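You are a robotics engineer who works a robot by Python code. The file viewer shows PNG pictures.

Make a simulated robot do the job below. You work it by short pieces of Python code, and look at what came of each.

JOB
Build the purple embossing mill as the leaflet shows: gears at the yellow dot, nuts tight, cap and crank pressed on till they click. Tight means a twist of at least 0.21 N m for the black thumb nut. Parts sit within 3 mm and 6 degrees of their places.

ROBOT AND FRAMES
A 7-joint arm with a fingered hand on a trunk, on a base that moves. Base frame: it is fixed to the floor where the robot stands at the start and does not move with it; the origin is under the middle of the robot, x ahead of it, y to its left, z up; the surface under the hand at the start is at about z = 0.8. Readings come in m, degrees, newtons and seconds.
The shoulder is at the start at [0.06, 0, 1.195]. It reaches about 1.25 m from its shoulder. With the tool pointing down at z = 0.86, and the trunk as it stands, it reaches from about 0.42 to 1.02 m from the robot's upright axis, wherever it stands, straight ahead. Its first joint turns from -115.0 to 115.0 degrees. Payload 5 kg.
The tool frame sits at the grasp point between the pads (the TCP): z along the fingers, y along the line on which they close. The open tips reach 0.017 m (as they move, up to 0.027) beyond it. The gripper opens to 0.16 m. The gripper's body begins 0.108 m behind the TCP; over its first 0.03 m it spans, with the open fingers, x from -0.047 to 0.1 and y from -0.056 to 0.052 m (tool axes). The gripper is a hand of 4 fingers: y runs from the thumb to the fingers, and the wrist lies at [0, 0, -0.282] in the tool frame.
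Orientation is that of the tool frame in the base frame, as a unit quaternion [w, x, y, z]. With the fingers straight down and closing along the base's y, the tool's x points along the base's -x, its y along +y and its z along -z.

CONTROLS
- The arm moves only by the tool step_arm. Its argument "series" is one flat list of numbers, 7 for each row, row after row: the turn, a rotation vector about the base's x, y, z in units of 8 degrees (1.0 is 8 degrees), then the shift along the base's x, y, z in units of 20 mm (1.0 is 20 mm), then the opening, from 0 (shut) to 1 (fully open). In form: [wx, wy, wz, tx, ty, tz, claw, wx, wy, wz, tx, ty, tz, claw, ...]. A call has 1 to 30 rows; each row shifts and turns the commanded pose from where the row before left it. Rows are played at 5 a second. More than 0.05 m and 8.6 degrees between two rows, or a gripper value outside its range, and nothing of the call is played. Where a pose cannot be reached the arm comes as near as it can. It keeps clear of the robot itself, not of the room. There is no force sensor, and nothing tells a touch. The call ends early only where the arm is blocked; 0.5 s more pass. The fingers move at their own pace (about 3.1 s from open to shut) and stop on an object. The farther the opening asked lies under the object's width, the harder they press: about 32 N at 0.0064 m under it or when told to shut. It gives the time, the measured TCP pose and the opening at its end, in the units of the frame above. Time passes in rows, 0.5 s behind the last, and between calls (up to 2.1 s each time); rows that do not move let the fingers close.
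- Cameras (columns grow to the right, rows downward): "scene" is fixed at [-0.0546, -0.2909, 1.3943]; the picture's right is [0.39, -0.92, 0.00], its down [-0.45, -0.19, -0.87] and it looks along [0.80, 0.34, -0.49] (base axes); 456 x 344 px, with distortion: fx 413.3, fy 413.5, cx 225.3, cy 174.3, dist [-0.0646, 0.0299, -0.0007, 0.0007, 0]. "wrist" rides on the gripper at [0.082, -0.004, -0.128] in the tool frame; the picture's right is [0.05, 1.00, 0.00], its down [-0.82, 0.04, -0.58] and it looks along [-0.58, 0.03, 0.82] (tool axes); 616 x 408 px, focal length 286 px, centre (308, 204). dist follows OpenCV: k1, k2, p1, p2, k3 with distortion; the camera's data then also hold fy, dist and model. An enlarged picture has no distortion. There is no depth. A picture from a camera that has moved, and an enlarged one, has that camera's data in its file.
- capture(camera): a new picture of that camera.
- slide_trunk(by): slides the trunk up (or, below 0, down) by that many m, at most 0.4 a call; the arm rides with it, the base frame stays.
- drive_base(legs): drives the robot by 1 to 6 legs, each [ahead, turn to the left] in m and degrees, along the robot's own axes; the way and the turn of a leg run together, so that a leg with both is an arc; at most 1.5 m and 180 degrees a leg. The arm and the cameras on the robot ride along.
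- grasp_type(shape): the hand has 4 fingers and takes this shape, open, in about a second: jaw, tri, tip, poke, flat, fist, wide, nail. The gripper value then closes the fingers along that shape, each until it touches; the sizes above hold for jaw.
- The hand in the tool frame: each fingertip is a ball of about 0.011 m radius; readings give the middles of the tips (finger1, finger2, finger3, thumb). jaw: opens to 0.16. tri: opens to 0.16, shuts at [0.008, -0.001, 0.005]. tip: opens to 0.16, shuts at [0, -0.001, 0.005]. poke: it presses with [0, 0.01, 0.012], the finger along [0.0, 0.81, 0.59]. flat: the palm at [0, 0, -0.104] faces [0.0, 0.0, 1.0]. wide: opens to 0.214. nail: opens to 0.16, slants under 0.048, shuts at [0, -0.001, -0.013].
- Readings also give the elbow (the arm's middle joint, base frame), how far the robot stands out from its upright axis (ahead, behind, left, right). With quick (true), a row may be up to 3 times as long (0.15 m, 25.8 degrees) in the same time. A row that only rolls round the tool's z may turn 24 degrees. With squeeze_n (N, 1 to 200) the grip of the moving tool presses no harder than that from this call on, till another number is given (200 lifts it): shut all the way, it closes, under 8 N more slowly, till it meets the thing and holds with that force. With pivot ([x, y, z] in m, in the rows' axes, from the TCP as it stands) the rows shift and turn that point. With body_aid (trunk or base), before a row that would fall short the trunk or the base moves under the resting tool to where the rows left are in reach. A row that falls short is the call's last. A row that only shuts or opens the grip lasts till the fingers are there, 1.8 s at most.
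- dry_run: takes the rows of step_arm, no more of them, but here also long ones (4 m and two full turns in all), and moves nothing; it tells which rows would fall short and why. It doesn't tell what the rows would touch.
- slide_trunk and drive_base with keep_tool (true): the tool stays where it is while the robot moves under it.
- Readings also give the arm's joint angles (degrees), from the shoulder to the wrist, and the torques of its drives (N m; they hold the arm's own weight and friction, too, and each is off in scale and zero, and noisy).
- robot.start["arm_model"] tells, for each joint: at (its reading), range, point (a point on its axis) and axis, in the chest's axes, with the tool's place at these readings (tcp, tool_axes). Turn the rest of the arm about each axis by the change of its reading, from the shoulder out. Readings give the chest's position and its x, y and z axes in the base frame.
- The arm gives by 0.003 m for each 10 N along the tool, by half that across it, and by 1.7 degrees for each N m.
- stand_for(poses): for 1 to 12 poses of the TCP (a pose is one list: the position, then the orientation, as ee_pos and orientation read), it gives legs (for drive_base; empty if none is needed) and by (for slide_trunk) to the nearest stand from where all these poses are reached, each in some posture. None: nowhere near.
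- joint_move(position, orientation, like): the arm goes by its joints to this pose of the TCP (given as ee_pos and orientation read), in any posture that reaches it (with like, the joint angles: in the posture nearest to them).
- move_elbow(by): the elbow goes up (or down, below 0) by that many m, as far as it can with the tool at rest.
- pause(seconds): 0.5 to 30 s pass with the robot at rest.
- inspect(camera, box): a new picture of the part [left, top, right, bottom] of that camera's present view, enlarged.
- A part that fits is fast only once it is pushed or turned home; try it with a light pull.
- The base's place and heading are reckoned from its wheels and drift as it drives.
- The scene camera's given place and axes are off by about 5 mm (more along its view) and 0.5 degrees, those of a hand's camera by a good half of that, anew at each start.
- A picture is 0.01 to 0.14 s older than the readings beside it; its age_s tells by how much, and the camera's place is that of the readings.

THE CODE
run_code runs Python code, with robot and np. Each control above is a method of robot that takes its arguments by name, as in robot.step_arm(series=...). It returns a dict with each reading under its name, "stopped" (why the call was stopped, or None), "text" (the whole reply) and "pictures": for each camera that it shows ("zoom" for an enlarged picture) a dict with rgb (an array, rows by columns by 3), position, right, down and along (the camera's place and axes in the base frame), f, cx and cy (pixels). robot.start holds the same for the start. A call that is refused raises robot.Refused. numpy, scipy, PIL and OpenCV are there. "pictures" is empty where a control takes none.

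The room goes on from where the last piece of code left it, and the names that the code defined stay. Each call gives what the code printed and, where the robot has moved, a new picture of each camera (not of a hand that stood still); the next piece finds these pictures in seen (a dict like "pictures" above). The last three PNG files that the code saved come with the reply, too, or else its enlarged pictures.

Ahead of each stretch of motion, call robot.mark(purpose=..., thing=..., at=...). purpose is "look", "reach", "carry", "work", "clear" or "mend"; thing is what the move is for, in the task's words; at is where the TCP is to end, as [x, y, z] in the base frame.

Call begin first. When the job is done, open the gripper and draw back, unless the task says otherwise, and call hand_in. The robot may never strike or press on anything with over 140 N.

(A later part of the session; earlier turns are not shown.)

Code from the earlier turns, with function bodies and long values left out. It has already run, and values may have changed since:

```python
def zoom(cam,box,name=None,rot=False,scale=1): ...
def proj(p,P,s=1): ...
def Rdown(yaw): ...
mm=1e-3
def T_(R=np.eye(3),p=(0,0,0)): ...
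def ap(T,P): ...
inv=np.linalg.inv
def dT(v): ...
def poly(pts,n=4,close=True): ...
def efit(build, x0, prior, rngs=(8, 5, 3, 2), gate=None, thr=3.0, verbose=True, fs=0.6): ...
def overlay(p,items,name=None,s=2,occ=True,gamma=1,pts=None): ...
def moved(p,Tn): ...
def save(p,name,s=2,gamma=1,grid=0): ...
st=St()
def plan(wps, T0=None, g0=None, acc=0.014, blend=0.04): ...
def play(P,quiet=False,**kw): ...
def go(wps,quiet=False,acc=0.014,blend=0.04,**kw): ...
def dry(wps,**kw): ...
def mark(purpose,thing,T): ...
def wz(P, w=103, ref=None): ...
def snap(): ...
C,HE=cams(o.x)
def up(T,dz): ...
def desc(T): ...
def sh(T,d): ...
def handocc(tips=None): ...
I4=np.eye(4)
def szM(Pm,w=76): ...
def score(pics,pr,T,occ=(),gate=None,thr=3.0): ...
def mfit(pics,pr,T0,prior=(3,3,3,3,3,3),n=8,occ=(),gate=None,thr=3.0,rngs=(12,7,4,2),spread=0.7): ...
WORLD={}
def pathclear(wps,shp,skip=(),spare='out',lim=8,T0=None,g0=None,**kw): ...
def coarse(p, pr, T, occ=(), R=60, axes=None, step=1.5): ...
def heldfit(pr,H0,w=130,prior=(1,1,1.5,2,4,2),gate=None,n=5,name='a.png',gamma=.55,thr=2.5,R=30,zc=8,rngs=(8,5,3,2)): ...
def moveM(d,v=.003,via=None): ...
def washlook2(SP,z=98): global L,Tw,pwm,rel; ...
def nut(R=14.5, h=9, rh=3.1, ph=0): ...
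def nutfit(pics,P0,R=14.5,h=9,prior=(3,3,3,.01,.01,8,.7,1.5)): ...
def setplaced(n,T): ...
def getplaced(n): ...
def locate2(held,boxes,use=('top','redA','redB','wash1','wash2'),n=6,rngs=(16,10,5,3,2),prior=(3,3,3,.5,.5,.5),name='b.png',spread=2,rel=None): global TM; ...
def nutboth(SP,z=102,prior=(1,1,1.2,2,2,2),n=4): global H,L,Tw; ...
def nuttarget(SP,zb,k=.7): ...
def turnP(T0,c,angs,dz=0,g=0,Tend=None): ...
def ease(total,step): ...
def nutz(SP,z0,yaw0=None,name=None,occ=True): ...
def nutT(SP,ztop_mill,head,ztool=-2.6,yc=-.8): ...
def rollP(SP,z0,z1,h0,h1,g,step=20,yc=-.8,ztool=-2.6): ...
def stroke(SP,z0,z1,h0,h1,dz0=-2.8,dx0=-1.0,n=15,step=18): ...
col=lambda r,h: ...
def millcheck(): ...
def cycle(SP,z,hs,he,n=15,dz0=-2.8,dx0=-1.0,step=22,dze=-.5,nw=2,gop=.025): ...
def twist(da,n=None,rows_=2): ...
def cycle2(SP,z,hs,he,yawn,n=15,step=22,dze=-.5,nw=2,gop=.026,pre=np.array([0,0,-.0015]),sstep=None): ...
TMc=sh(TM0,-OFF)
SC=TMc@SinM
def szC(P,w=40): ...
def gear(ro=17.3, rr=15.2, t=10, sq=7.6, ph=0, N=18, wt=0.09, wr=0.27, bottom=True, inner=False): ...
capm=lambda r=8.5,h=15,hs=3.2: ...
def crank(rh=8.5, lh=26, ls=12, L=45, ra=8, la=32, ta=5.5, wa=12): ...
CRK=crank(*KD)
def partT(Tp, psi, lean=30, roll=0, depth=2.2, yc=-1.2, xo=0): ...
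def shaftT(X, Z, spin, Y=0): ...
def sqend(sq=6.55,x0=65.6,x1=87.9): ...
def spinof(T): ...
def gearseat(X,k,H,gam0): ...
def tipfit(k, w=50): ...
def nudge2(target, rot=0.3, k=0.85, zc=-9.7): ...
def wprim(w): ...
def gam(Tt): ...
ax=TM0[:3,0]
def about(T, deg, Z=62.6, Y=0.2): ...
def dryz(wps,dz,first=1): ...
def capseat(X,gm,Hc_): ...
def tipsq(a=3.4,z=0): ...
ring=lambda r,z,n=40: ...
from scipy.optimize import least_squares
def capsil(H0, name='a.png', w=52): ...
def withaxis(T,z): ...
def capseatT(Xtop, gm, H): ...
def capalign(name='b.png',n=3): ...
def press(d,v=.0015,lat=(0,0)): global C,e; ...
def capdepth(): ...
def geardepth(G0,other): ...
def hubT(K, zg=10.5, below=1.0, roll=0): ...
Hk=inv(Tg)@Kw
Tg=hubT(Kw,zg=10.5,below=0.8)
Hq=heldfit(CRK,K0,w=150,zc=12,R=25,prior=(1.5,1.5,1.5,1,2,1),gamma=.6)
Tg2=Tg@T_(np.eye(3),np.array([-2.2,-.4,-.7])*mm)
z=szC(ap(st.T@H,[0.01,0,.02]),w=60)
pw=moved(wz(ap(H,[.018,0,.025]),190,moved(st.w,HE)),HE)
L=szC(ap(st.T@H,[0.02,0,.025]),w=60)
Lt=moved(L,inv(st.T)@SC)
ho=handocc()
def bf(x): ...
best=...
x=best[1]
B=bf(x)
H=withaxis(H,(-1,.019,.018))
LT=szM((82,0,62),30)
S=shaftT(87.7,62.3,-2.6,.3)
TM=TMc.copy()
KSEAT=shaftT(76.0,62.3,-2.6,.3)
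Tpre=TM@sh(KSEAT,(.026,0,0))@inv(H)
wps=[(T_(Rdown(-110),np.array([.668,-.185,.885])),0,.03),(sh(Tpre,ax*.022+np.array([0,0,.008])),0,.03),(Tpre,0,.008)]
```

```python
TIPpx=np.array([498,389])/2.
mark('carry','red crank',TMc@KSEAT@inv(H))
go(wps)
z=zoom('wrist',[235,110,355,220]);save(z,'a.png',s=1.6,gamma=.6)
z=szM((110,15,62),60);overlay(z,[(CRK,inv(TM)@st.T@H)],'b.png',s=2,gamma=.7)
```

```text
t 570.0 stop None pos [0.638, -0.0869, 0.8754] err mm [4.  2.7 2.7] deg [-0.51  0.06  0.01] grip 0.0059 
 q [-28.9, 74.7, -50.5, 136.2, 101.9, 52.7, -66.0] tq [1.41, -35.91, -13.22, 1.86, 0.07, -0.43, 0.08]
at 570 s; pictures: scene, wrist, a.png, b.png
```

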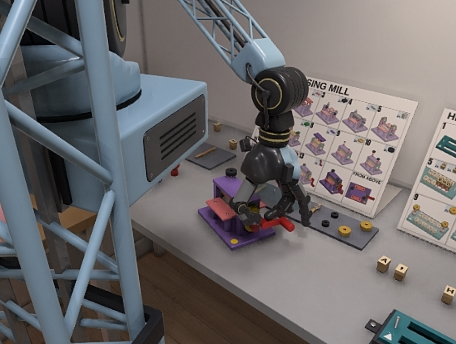

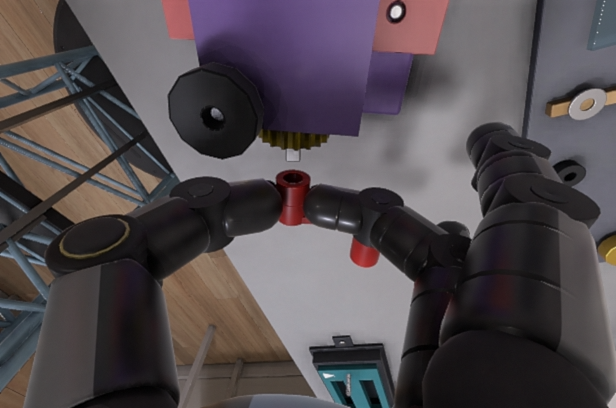

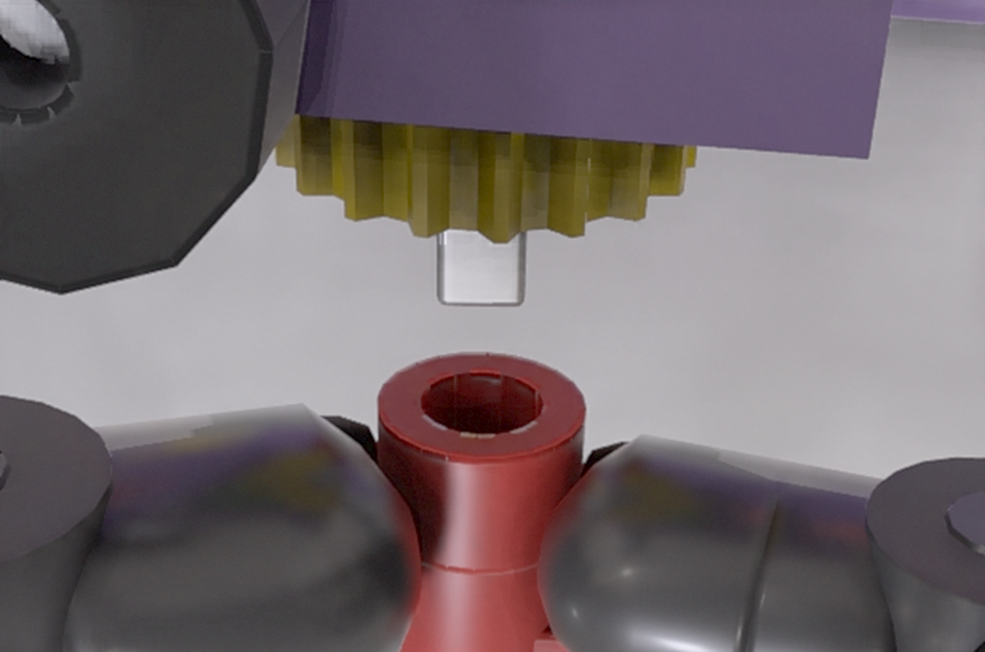

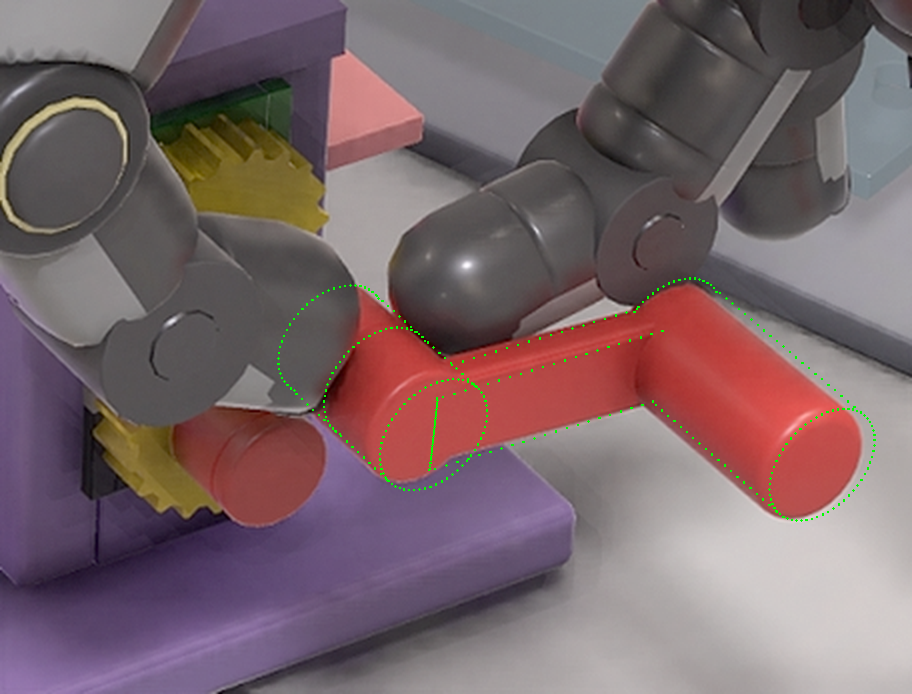

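```python
BT=([160,0,460,165],[235,110,355,190])
locate2((CRK,H),BT,use=('top','nutN','redA','redB','gearU'),n=4,rngs=(14,8,5,3,2),spread=1.5,name='c.png')
def crankalign(n=3):
    global H
    rel=st.rel;ho=handocc()
    pw=moved(wz(ap(H,[0,0,.002]),70,moved(st.w,HE)),rel@HE);pw2=moved(wz(ap(H,[.018,0,.025]),190,moved(st.w,HE)),rel@HE)
    K0=rel@H;Ls=szM(ap(K0,[.02,0,.03])*1000,52);oc=[(ho,rel)]
    K=mfit([pw,pw2,Ls],CRK,K0,(1.5,1.5,1.5,2,2,2),n=n,occ=oc,thr=2.5,rngs=(10,6,3,2))
    overlay(Ls,[(CRK,K)],'b.png',s=2,gamma=.7)
    st.pw=pw;st.Ls=Ls;return K
K=crankalign()
S=shaftT(88,62.3,-2.6,.3)
SHF=poly([(3.5,3.5,-8),(3.5,3.5,0),(-3.5,3.5,0),(-3.5,3.5,-8)],n=10,close=False)
overlay(st.pw,[(CRK,K),(SHF,S),(ring(5.2,0),K)],'a.png',s=1.5,gamma=.6,occ=False)
print(desc(inv(st.rel)@K),desc(H),K[:3,2].round(3))
```

```text
locate2 0.40 dev [ 2.71 -0.8   2.88] [-0.47  1.16  0.01] sd [0.05 0.07 0.14]
 score 0.44 p [98.56  1.13 60.23] rpy [88.63  3.92 89.12]
p [ 9.59  0.1  -0.23] rpy [-91.41   1.6   89.77] p [ 8.8  -1.68  0.55] rpy [-88.97   3.41  88.97] [ 1.    -0.014  0.024]
at 570 s; pictures: c.png, b.png, a.png
```

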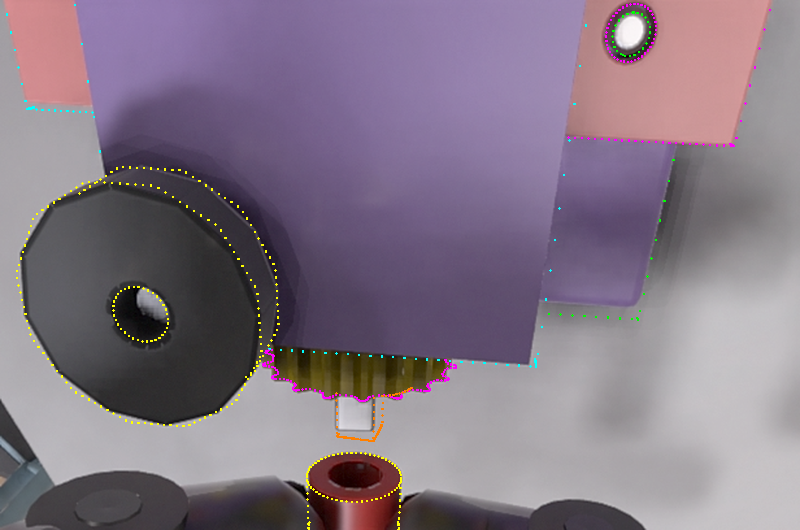

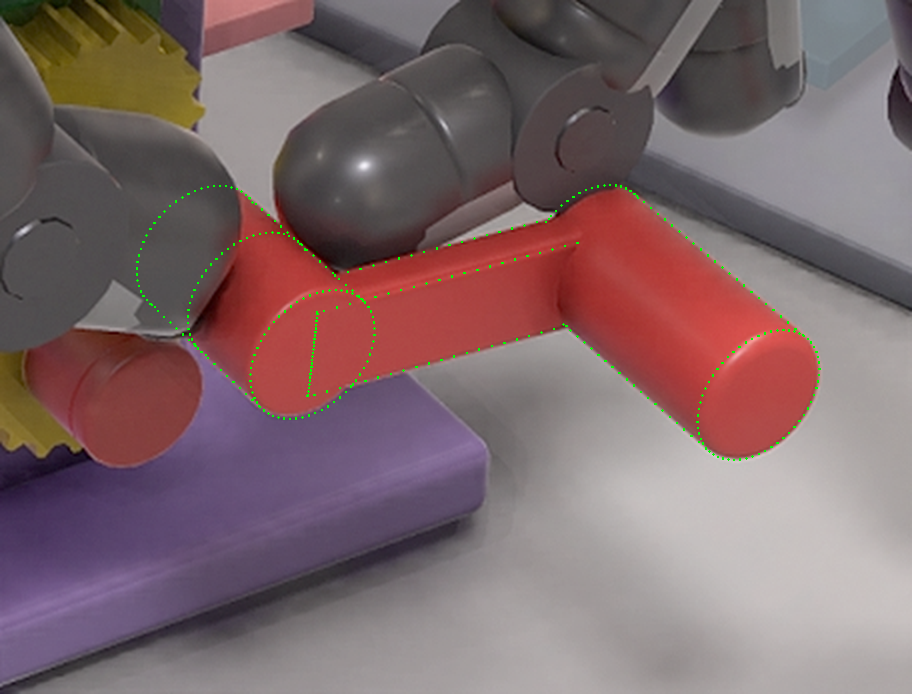

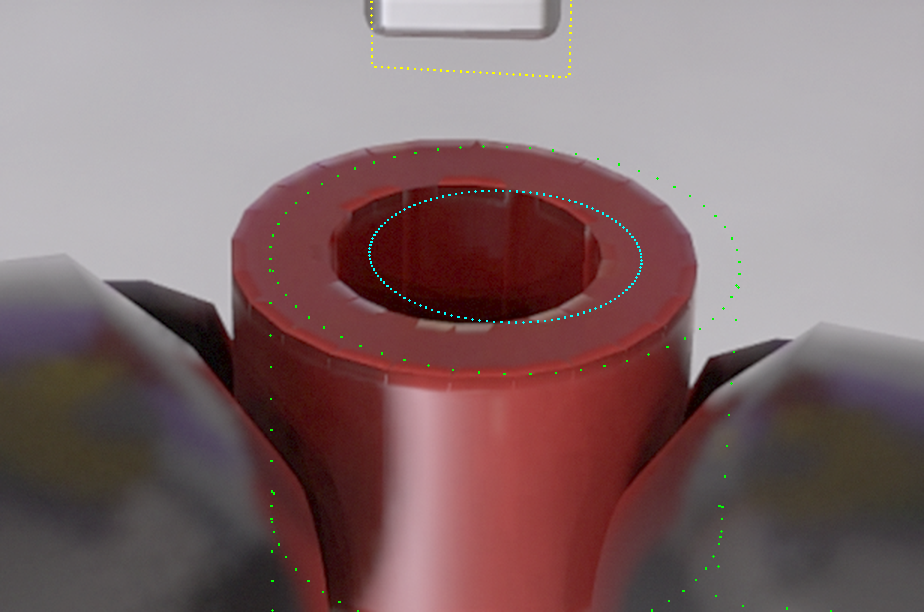

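```python
TM=TMc.copy()
# the tip's face centre as the scene camera sees it (X taken as 87.7)
s=least_squares(lambda v:np.r_[proj(LT,np.array([v[0],v[1],v[2]])*mm)[0]-np.array([495,389.5])/2,(v[0]-87.7)/.7,(v[1]-.3)/.5,(v[2]-62.3)/.5],[87.7,.3,62.3]);TIPU=s.x*mm;print('tip',s.x.round(2))
def tipedge(P):
    # middle of the tip's upper edge in the hand picture
    g=P['rgb'].astype(float).mean(2);return g
def crankoff(tippx=None,show=True):
    global H
    ho=handocc();snap()
    pw=moved(wz(ap(H,[0,0,-.002]),70,moved(st.w,HE)),HE);pw2=moved(wz(ap(H,[.018,0,.025]),190,moved(st.w,HE)),HE)
    Hn=mfit([pw,pw2],CRK,H,(.7,.7,.7,1,1,1),n=3,occ=[(ho,I4)],thr=2.5,rngs=(8,5,3,2))
    rel=inv(TM)@st.T;K0=rel@Hn;Ls=szM(ap(K0,[.02,0,.03])*1000,52);oc=[(ho,rel)]
    K=coarse(Ls,CRK,K0,oc,25);K=mfit([Ls],CRK,K,(1.5,1.5,1.5,1,1,1.5),n=3,occ=oc,thr=2.5,rngs=(8,5,3,2))
    st.k=(pw,Hn,Ls,K,rel)
    overlay(Ls,[(CRK,K)],'b.png',s=2,gamma=.7);overlay(pw,[(CRK,Hn),(ring(5.2,0),Hn)],'a.png',s=1.5,gamma=.6,occ=False)
    print(' axis scene',K[:3,2].round(3),'hand',K0[:3,2].round(3))
def solveoff(tippx,zref=12):
    pw,Hn,Ls,K,rel=st.k;top=TIPU+np.array([0,.15,3.35])*mm;u=proj(Ls,ap(K,[0,0,zref*mm]))[0]
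    def res(t):
        r=sh(rel,t*mm);return np.r_[(proj(moved(pw,r@HE),top)[0]-np.array(tippx)/1.5)/17,(proj(Ls,ap(r@Hn,[0,0,zref*mm]))[0]-u)/3.9]
    s=least_squares(res,np.zeros(3));r=sh(rel,s.x*mm);d=(r@Hn)[:3,3]-TIPU;print(' t',s.x.round(2),'res mm',s.fun.round(2),'mouth-tip',(d*1000).round(2));st.rel=r;return d
crankoff()
```

```text
tip [87.2   0.59 62.83]
 score 0.70 p [ 8.87 -1.64  0.56] rpy [-88.07   3.03  88.5 ]
 score 0.52 p [100.51  -0.43  62.27] rpy [87.74  4.6  88.65]
 axis scene [ 0.999 -0.02   0.039] hand [ 1.     0.007 -0.016]
at 570 s; pictures: b.png, a.png
```

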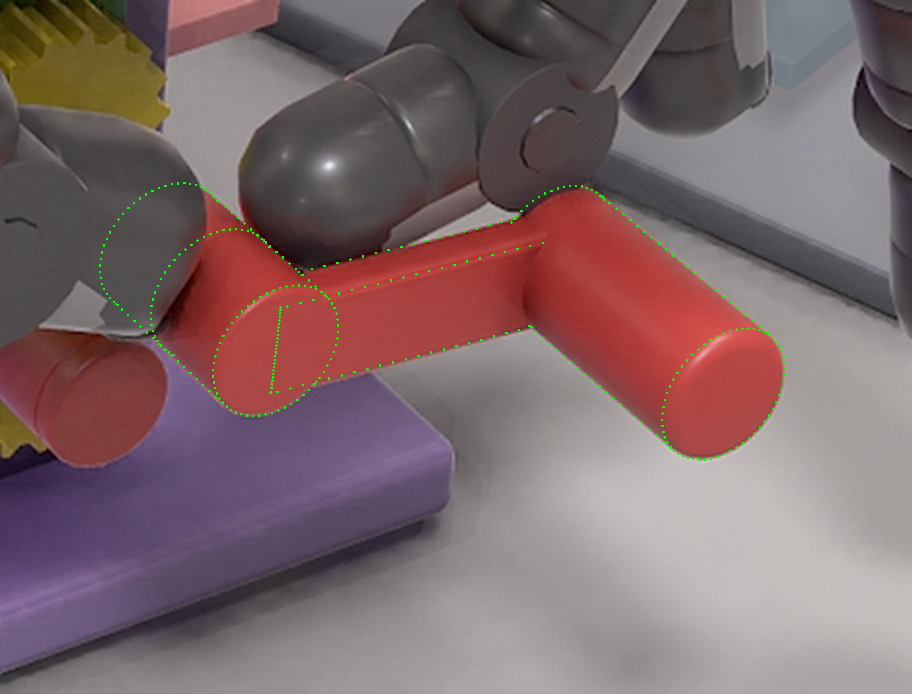

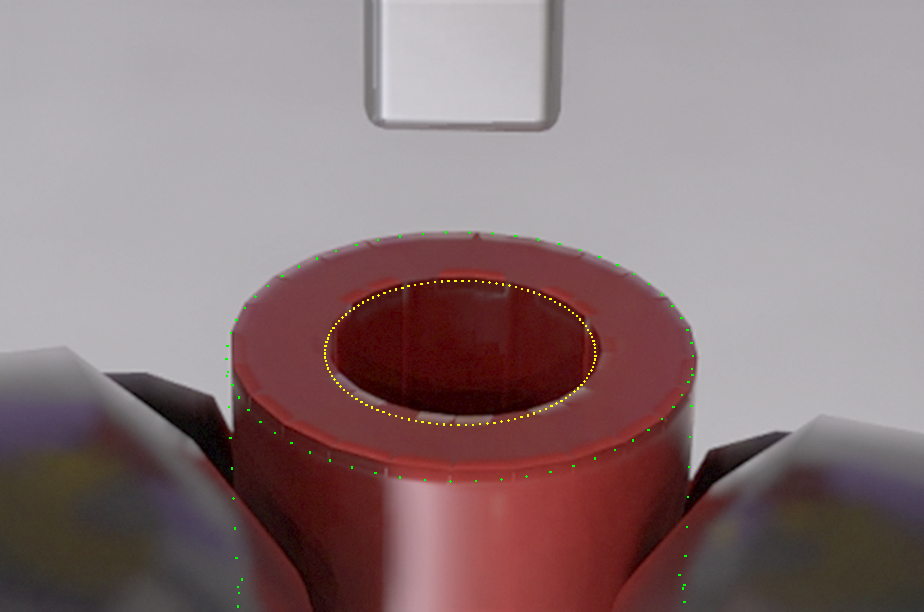

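```python
d=solveoff((460,133))
Tn=sh(st.T,TM[:3,:3]@(np.array([.0028,0,0])-d))
go([(Tn,0,.004)])
crankoff()
```

```text
t [-2.88 -0.12 -0.61] res mm [-0.05 -0.03 -0.06  0.01] mouth-tip [11.85 -0.38 -1.16]
t 570.9 stop None pos [0.6427, -0.0796, 0.8751] err mm [2.8 3.1 1.2] deg [-0.51  0.06  0.01] grip 0.0059 
 q [-29.7, 74.2, -50.2, 136.0, 101.5, 52.2, -64.6] tq [0.97, -35.86, -12.67, 1.97, 0.03, -0.42, 0.14]
 score 0.38 p [ 8.99 -1.68  0.43] rpy [-87.94   3.4   89.26]
 score 0.51 p [91.39 -0.26 62.36] rpy [88.63  3.65 89.03]
 axis scene [ 1.    -0.015  0.024] hand [ 1.    -0.006 -0.017]
at 571 s; pictures: scene, wrist, b.png, a.png
```

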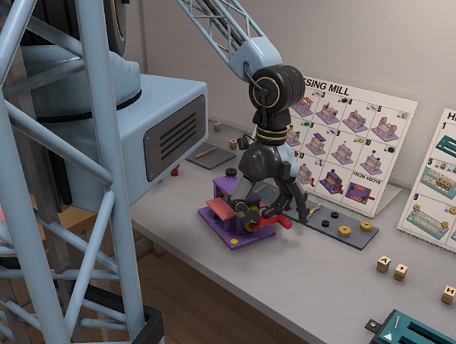

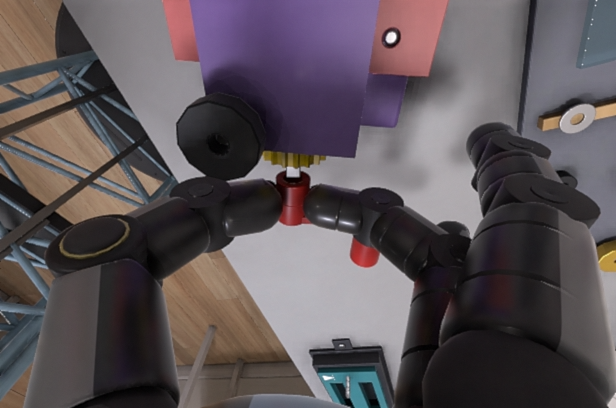

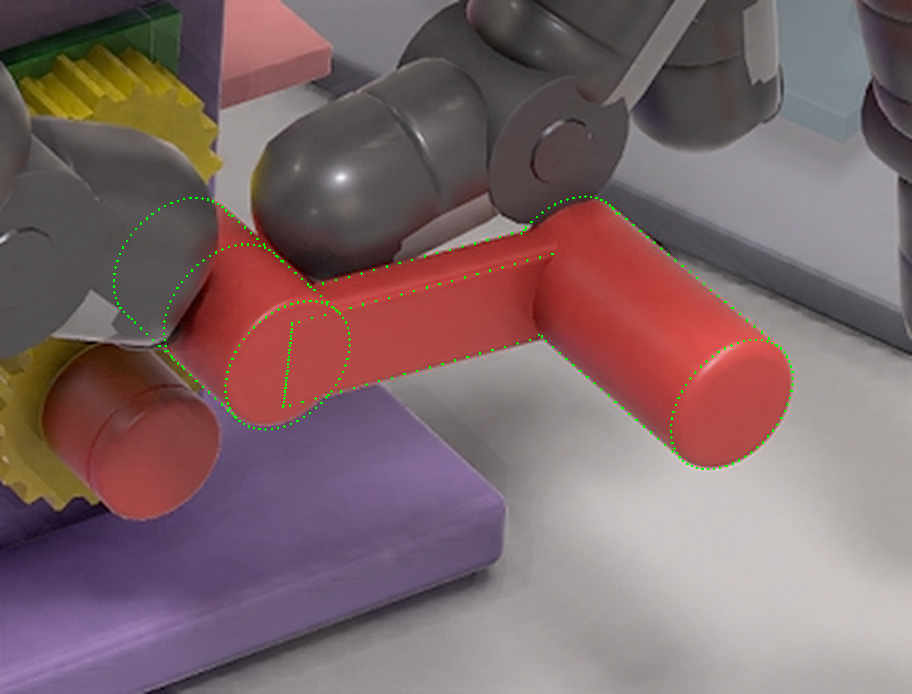

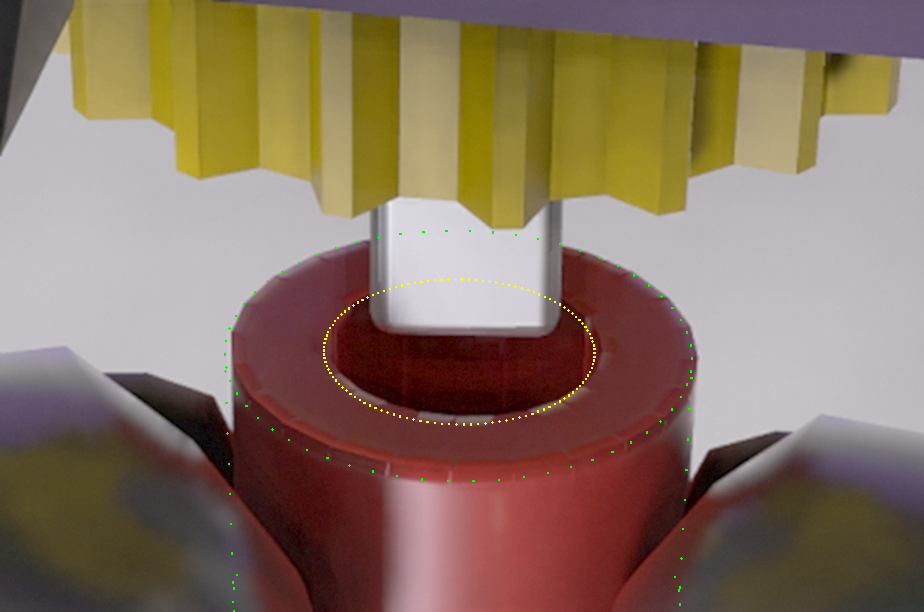

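```python
d=solveoff((460.5,339))
d=solveoff((460.5,339),zref=20)
```

```text
t [-2.41 -0.48 -1.61] res mm [-0.11 -0.07 -0.13  0.02] mouth-tip [ 3.14 -0.37 -0.86]
 t [-2.54 -0.45 -1.41] res mm [-0.1  -0.07 -0.13  0.02] mouth-tip [ 3.02 -0.34 -0.66]
at 571 s; pictures: none, as the robot has not moved
```

```python
mark('work','red crank',TM@KSEAT@inv(H))
tq0=np.array(st.r['joint torques']);Kprev=st.k[3].copy();Hprev=st.k[1].copy()
T1=sh(st.T,TM[:3,:3]@np.array([-.0018,.00025,.0008]));T2=sh(T1,TM[:3,:3]@np.array([-.005,0,0]))
go([(T1,0,.0012),(T2,0,.0012)],blend=.0005)
print(st.r['fingertips'],(np.array(st.r['joint torques'])-tq0).round(2))
crankoff()
```

```text
t 572.6 stop None pos [0.647, -0.0765, 0.8768] err mm [2.8 0.9 2.1] deg [-0.46 -0.05  0.01] grip 0.0058 
 q [-30.5, 74.1, -50.6, 135.7, 100.9, 52.4, -63.4] tq [0.1, -37.33, -11.98, 1.67, 0.22, -0.42, 0.2]
[[0.03, 0.0942, 0.0046], [-0.0005, 0.0133, -0.0106], [-0.0297, 0.094, 0.0043], [0.0001, -0.0183, -0.0133]] [-0.87 -1.47  0.69 -0.3   0.19  0.    0.06]
 score 0.26 p [ 8.73 -0.72  0.57] rpy [-88.94   4.33  88.45]
 score 0.52 p [85.99  0.64 63.9 ] rpy [88.1   3.88 89.22]
 axis scene [ 0.999 -0.011  0.033] hand [ 1.     0.009 -0.001]
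at 573 s; pictures: scene, wrist, b.png, a.png
```

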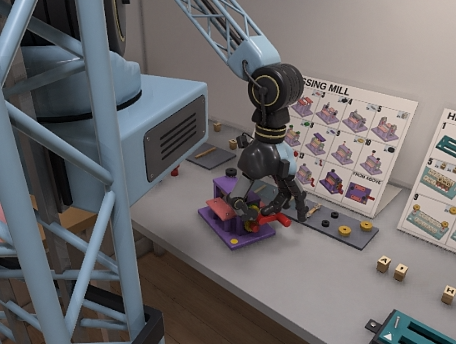

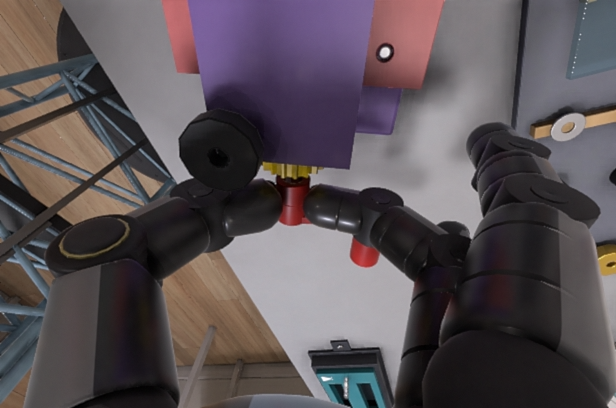

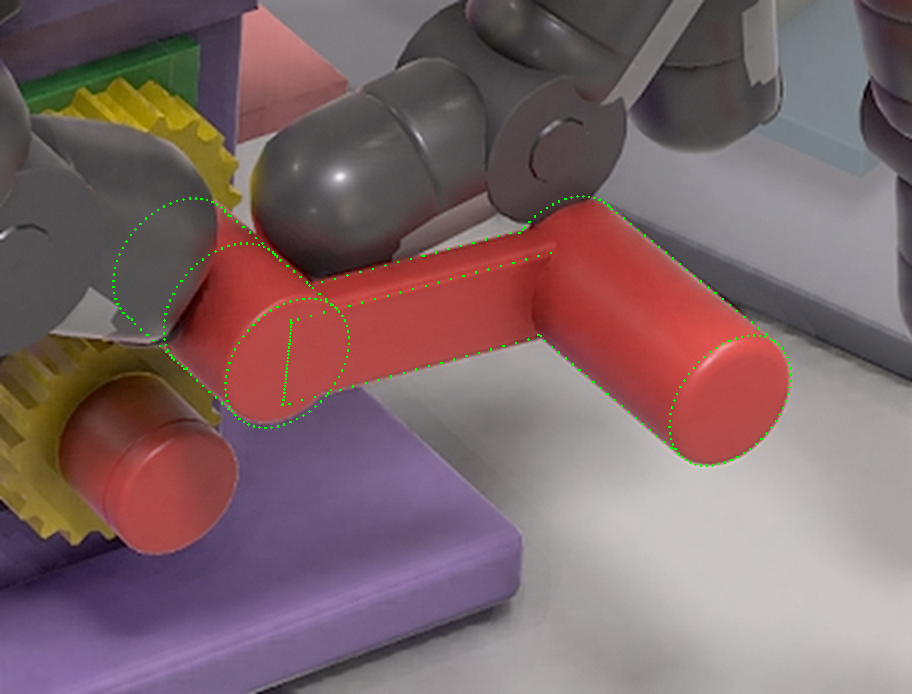

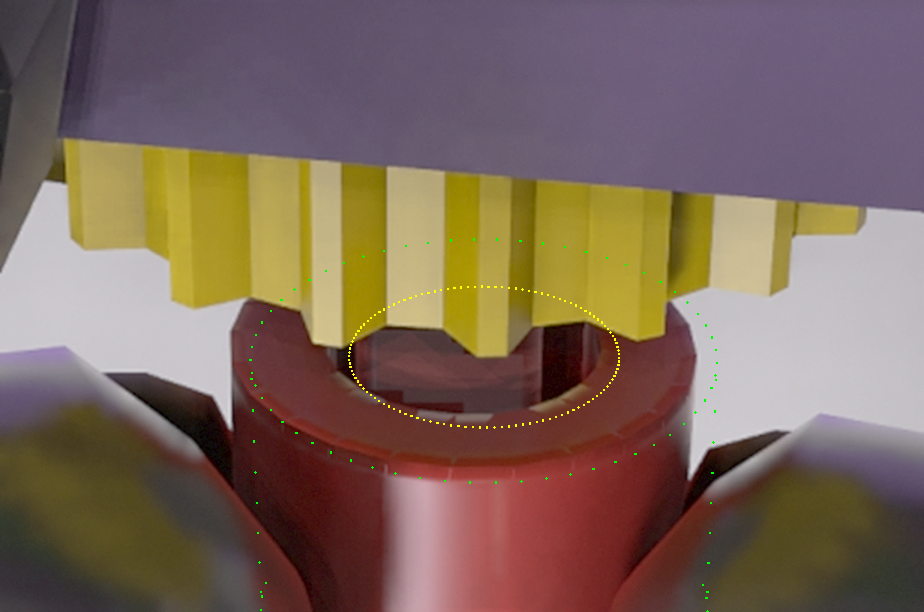

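```python
H=Hprev.copy()
go([(sh(st.T,TM[:3,:3]@np.array([-.0088,-.0005,-.0004])),0,.002)])
print(st.r['fingertips'],(np.array(st.r['joint torques'])-tq0).round(2))
def crankscene(K0,name='b.png',w=52,prior=(1.5,1.5,1.5,1,1,1.5),R=25,hand=True):
    rel=inv(TM)@st.T;Ls=szM(ap(K0,[.02,0,.025])*1000,w);oc=[(handocc(),rel)] if hand else []
    K=coarse(Ls,CRK,K0,oc,R) if R else K0
    K=mfit([Ls],CRK,K,prior,n=3,occ=oc,thr=2.5,rngs=(8,5,3,2));overlay(Ls,[(CRK,K)],name,s=2,gamma=.7)
    v=Ls['position']-K[:3,3];v/=np.linalg.norm(v);lam=(TIPU[2]-K[2,3])*.63/v[2]+(TIPU[1]-K[1,3])*.37/v[1]
    print(' mouth on the shaft axis',((K[:3,3]+lam*v)*1000).round(2));return K
K=crankscene(inv(TM)@st.T@H)
z=zoom('wrist',[235,140,355,240]);save(z,'a.png',s=1.6,gamma=.6)
```

```text
t 573.9 stop None pos [0.6527, -0.0684, 0.8776] err mm [3.5 1.8 3.3] deg [-0.45 -0.05  0.11] grip 0.0058 
 q [-31.2, 73.7, -50.1, 135.5, 100.8, 51.9, -62.3] tq [0.36, -37.79, -11.46, 0.87, 0.43, 0.2, 0.2]
[[0.03, 0.0942, 0.0046], [-0.0005, 0.0133, -0.0106], [-0.0297, 0.094, 0.0043], [0.0001, -0.0183, -0.0133]] [-0.61 -1.93  1.21 -1.1   0.4   0.62  0.06]
 score 0.52 p [77.4  -0.35 63.18] rpy [88.61  4.01 89.15]
 mouth on the shaft axis [76.62  0.18 62.53]
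at 574 s; pictures: scene, wrist, b.png, a.png
```

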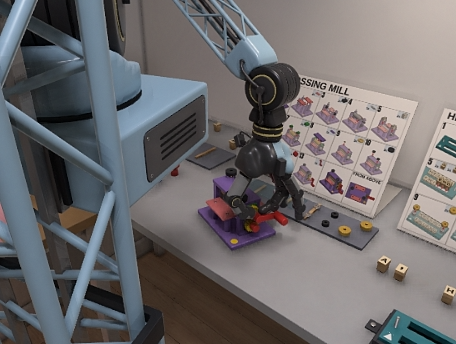

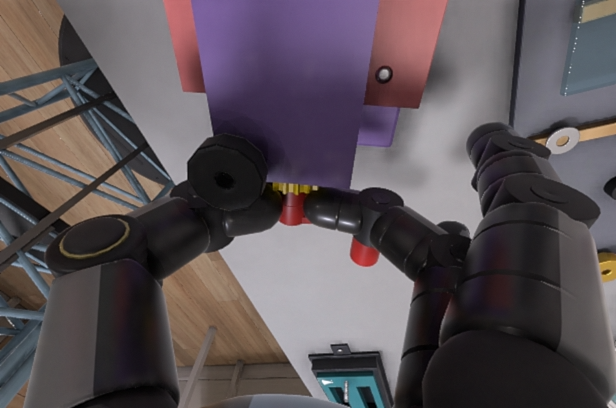

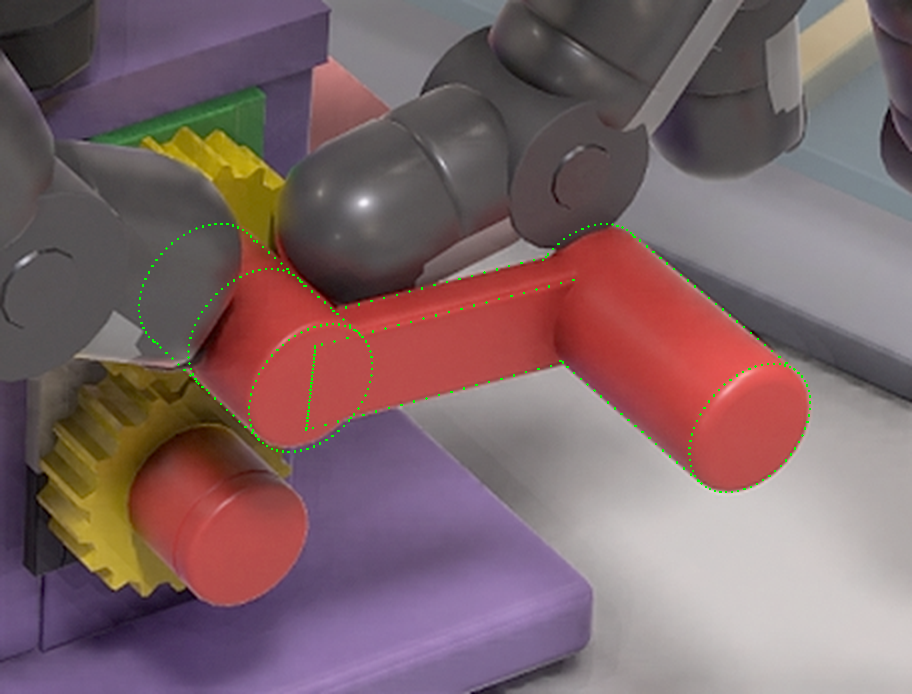

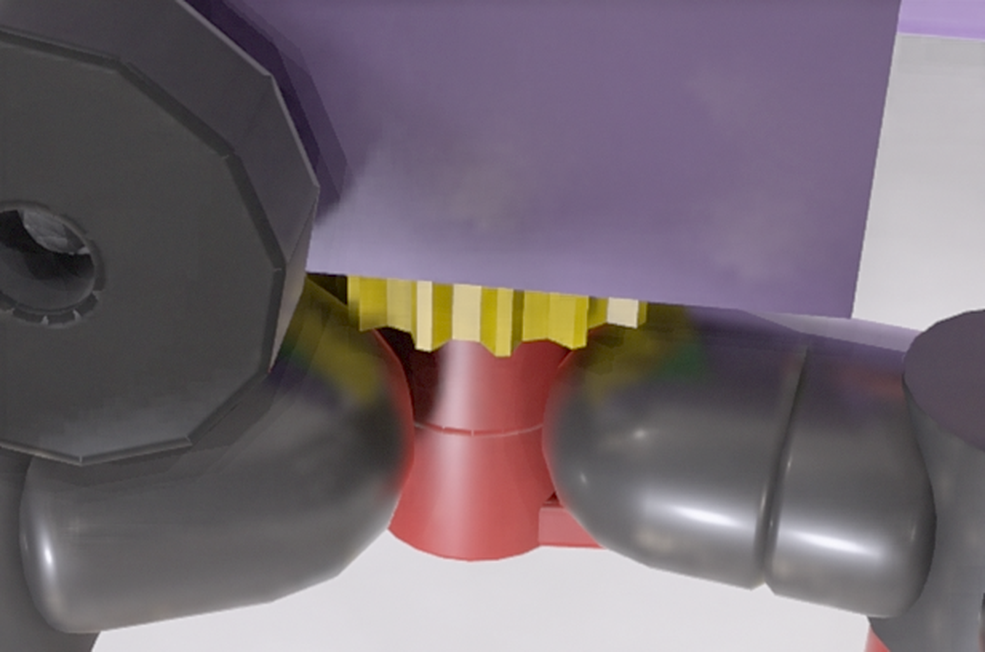

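```python
Tc0=st.T.copy();axc=TM[:3,0].copy()
go([(sh(st.T,-axc*.0045),0,.0012)],squeeze_n=40)
print(st.r['fingertips'],(np.array(st.r['joint torques'])-tq0).round(2))
K=crankscene(K)
z=zoom('wrist',[235,140,355,240]);save(z,'a.png',s=1.6,gamma=.6)
M1=millcheck()
```

```text
t 574.8 stop None pos [0.6513, -0.0679, 0.8773] err mm [-0.6 -1.3  3. ] deg [-0.45 -0.05  0.16] grip 0.0042 
 q [-31.4, 73.5, -50.1, 135.5, 100.7, 51.7, -62.1] tq [-2.45, -41.95, -8.43, -4.47, 1.26, 2.99, 0.36]
[[0.03, 0.0942, 0.0046], [0.0003, 0.0149, -0.0109], [-0.0297, 0.094, 0.0043], [0.0001, -0.0183, -0.0133]] [-3.42 -6.09  4.24 -6.44  1.23  3.41  0.22]
 score 0.56 p [76.93 -0.7  64.26] rpy [88.32  5.3  88.37]
 mouth on the shaft axis [75.16  0.51 62.77]
 mill p [-0.07 -0.23 -0.  ] rpy [-0.02  0.01  0.2 ]
at 575 s; pictures: scene, wrist, b.png, a.png
```

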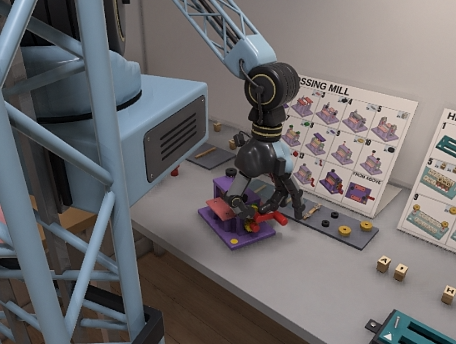

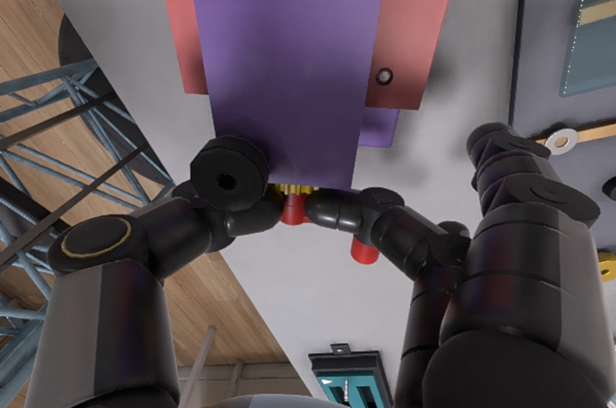

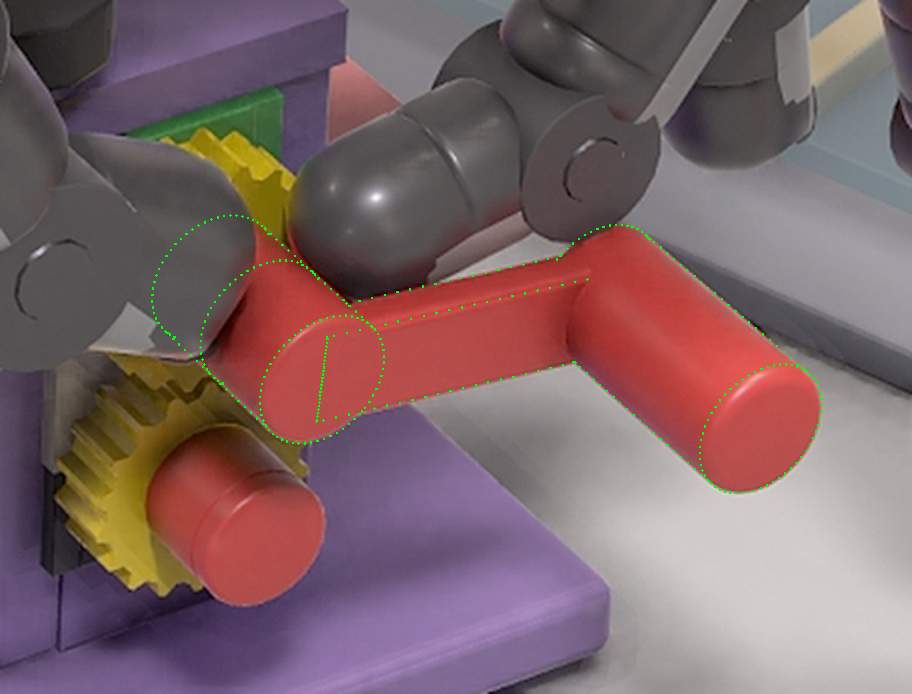

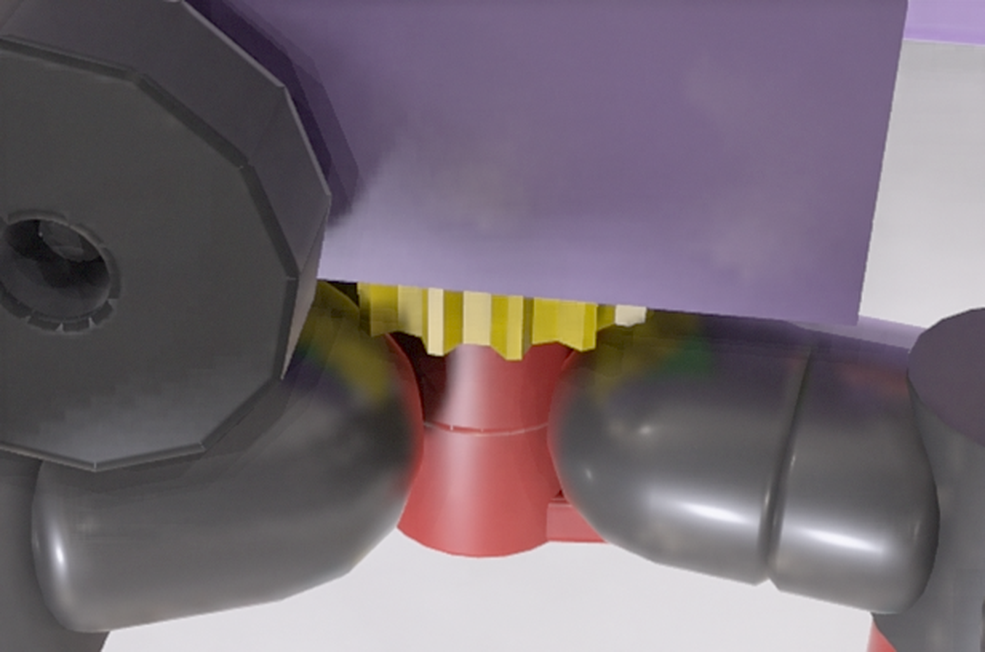

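```python
go([(sh(st.T,-axc*.003),0,.0012)])
print(st.r['fingertips'],(np.array(st.r['joint torques'])-tq0).round(2))
K=crankscene(K)
z=zoom('wrist',[235,140,355,240]);save(z,'a.png',s=1.6,gamma=.6);Zpush=z
M1=millcheck()
```

```text
t 575.6 stop None pos [0.6515, -0.068, 0.8773] err mm [-2.3 -3.8  3. ] deg [-0.55 -0.1   0.16] grip 0.0042 
 q [-31.5, 73.4, -50.1, 135.5, 100.6, 51.5, -61.9] tq [-4.32, -45.25, -7.19, -6.85, 2.04, 4.41, 0.49]
[[0.03, 0.0942, 0.0046], [0.0003, 0.0149, -0.0109], [-0.0297, 0.094, 0.0043], [0.0001, -0.0183, -0.0133]] [-5.29 -9.39  5.48 -8.82  2.01  4.83  0.35]
 score 0.56 p [77.25 -0.8  64.62] rpy [88.37  5.37 88.56]
 mouth on the shaft axis [75.14  0.63 62.86]
 mill p [-0.07 -0.19 -0.  ] rpy [-0.02  0.01  0.17]
at 576 s; pictures: scene, wrist, b.png, a.png
```

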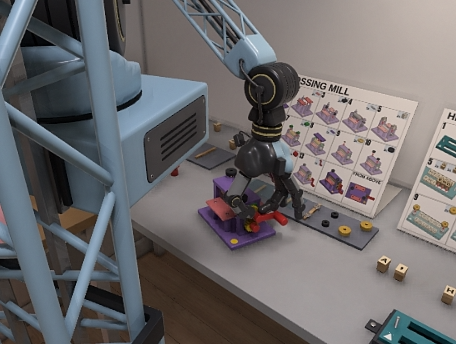

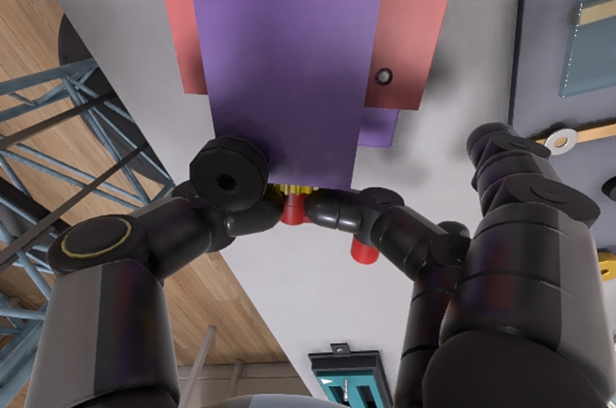

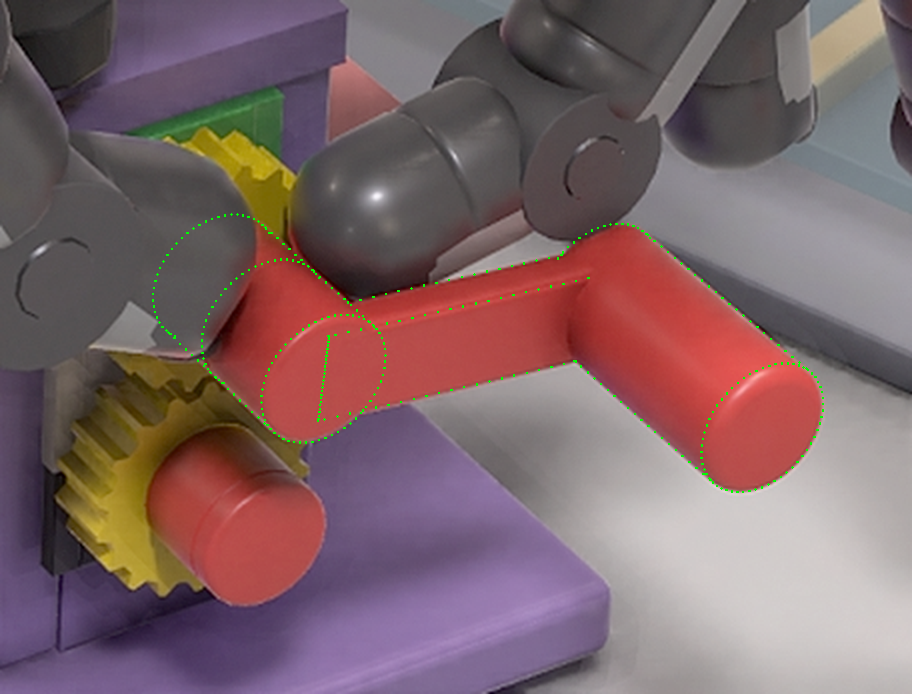

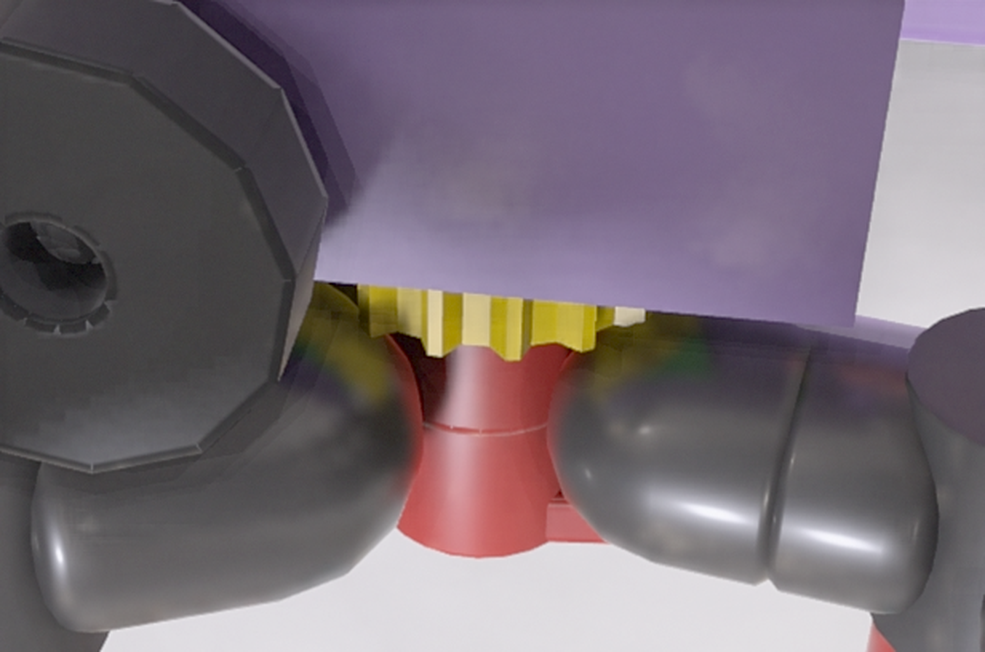

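```python
go([(sh(st.T,axc*.0115),0,.0025)],squeeze_n=10)
print(st.r['fingertips'],(np.array(st.r['joint torques'])-tq0).round(2),'cmd',round(-(st.T[:3,3]-Tc0[:3,3])@axc*1000,1))
K=crankscene(K)
z=zoom('wrist',[235,140,355,240]);save(z,'a.png',s=1.6,gamma=.6)
```

```text
t 577.1 stop None pos [0.6522, -0.0685, 0.8774] err mm [5.5 4.8 3.1] deg [-0.35  0.    0.15] grip 0.0055 
 q [-30.8, 73.5, -50.1, 135.6, 100.8, 51.8, -62.8] tq [2.73, -34.0, -12.4, 2.73, -0.06, -1.05, 0.14]
[[0.03, 0.0942, 0.0046], [0.0003, 0.0133, -0.0099], [-0.0297, 0.094, 0.0043], [0.0001, -0.0183, -0.0133]] [ 1.76  1.86  0.27  0.76 -0.09 -0.63  0.  ] cmd -4.0
 score 0.53 p [78.42  0.   63.78] rpy [88.43  5.27 88.44]
 mouth on the shaft axis [77.39  0.7  62.92]
at 577 s; pictures: scene, wrist, b.png, a.png
```

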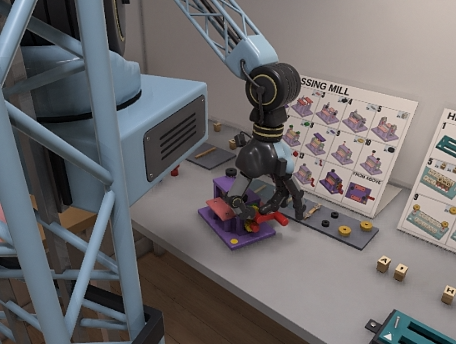

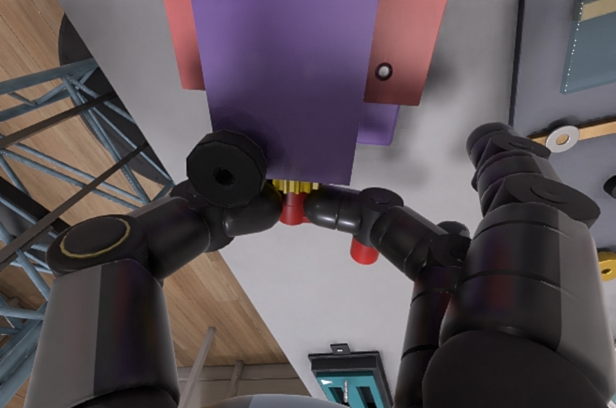

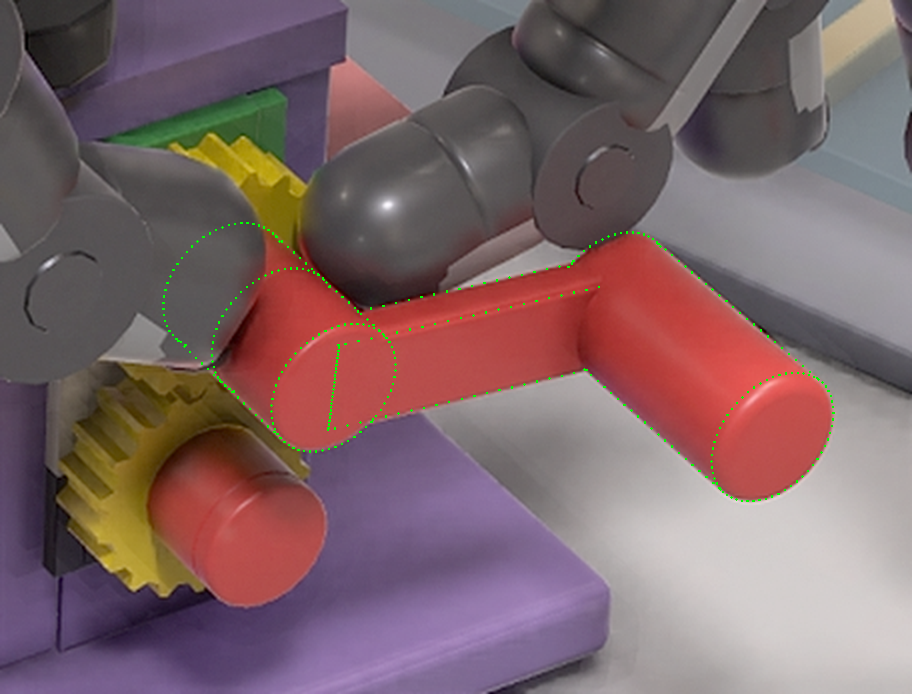

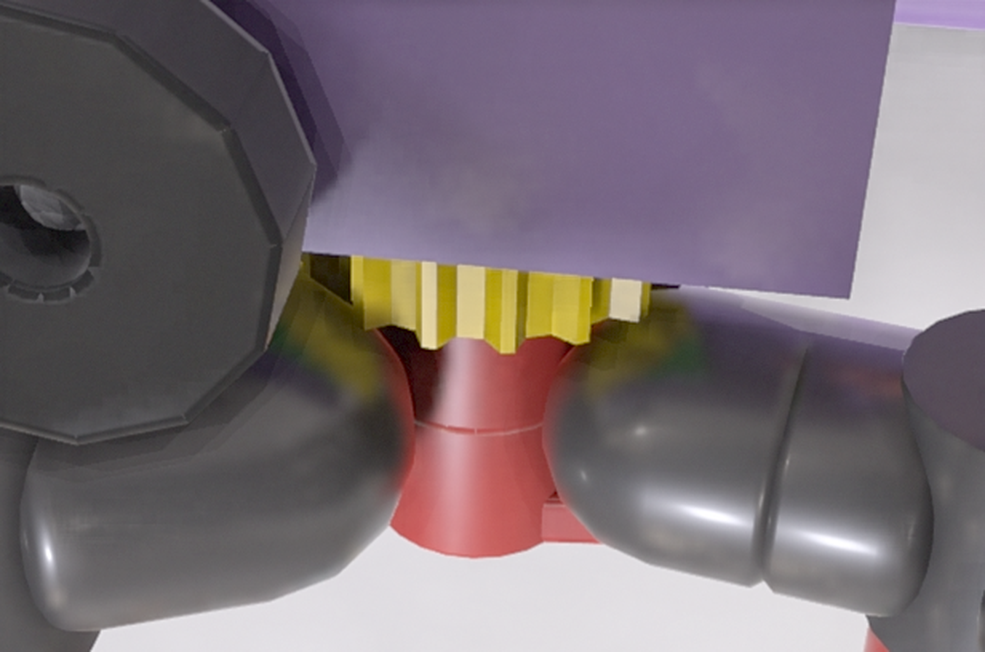

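```python
go([(sh(st.T,axc*.0025),0,.0012)])
print(st.r['fingertips'],(np.array(st.r['joint torques'])-tq0).round(2),'cmd',round(-(st.T[:3,3]-Tc0[:3,3])@axc*1000,1))
K=crankscene(K)
z=zoom('wrist',[235,140,355,240]);save(z,'a.png',s=1.6,gamma=.6)
```

```text
t 578.2 stop None pos [0.6471, -0.0726, 0.8775] err mm [1.9 2.7 3.2] deg [-0.51  0.06  0.01] grip 0.0055 
 q [-30.5, 73.6, -50.1, 135.7, 100.9, 51.8, -63.1] tq [0.46, -35.91, -12.26, 1.89, 0.13, -0.32, 0.17]
[[0.03, 0.0942, 0.0046], [0.0003, 0.0133, -0.0099], [-0.0297, 0.094, 0.0043], [0.0001, -0.0183, -0.0133]] [-0.51 -0.05  0.41 -0.08  0.1   0.1   0.03] cmd -6.5
 score 0.56 p [80.54  1.52 61.62] rpy [87.84  4.61 87.83]
 mouth on the shaft axis [81.95  0.56 62.81]
at 578 s; pictures: scene, wrist, b.png, a.png
```

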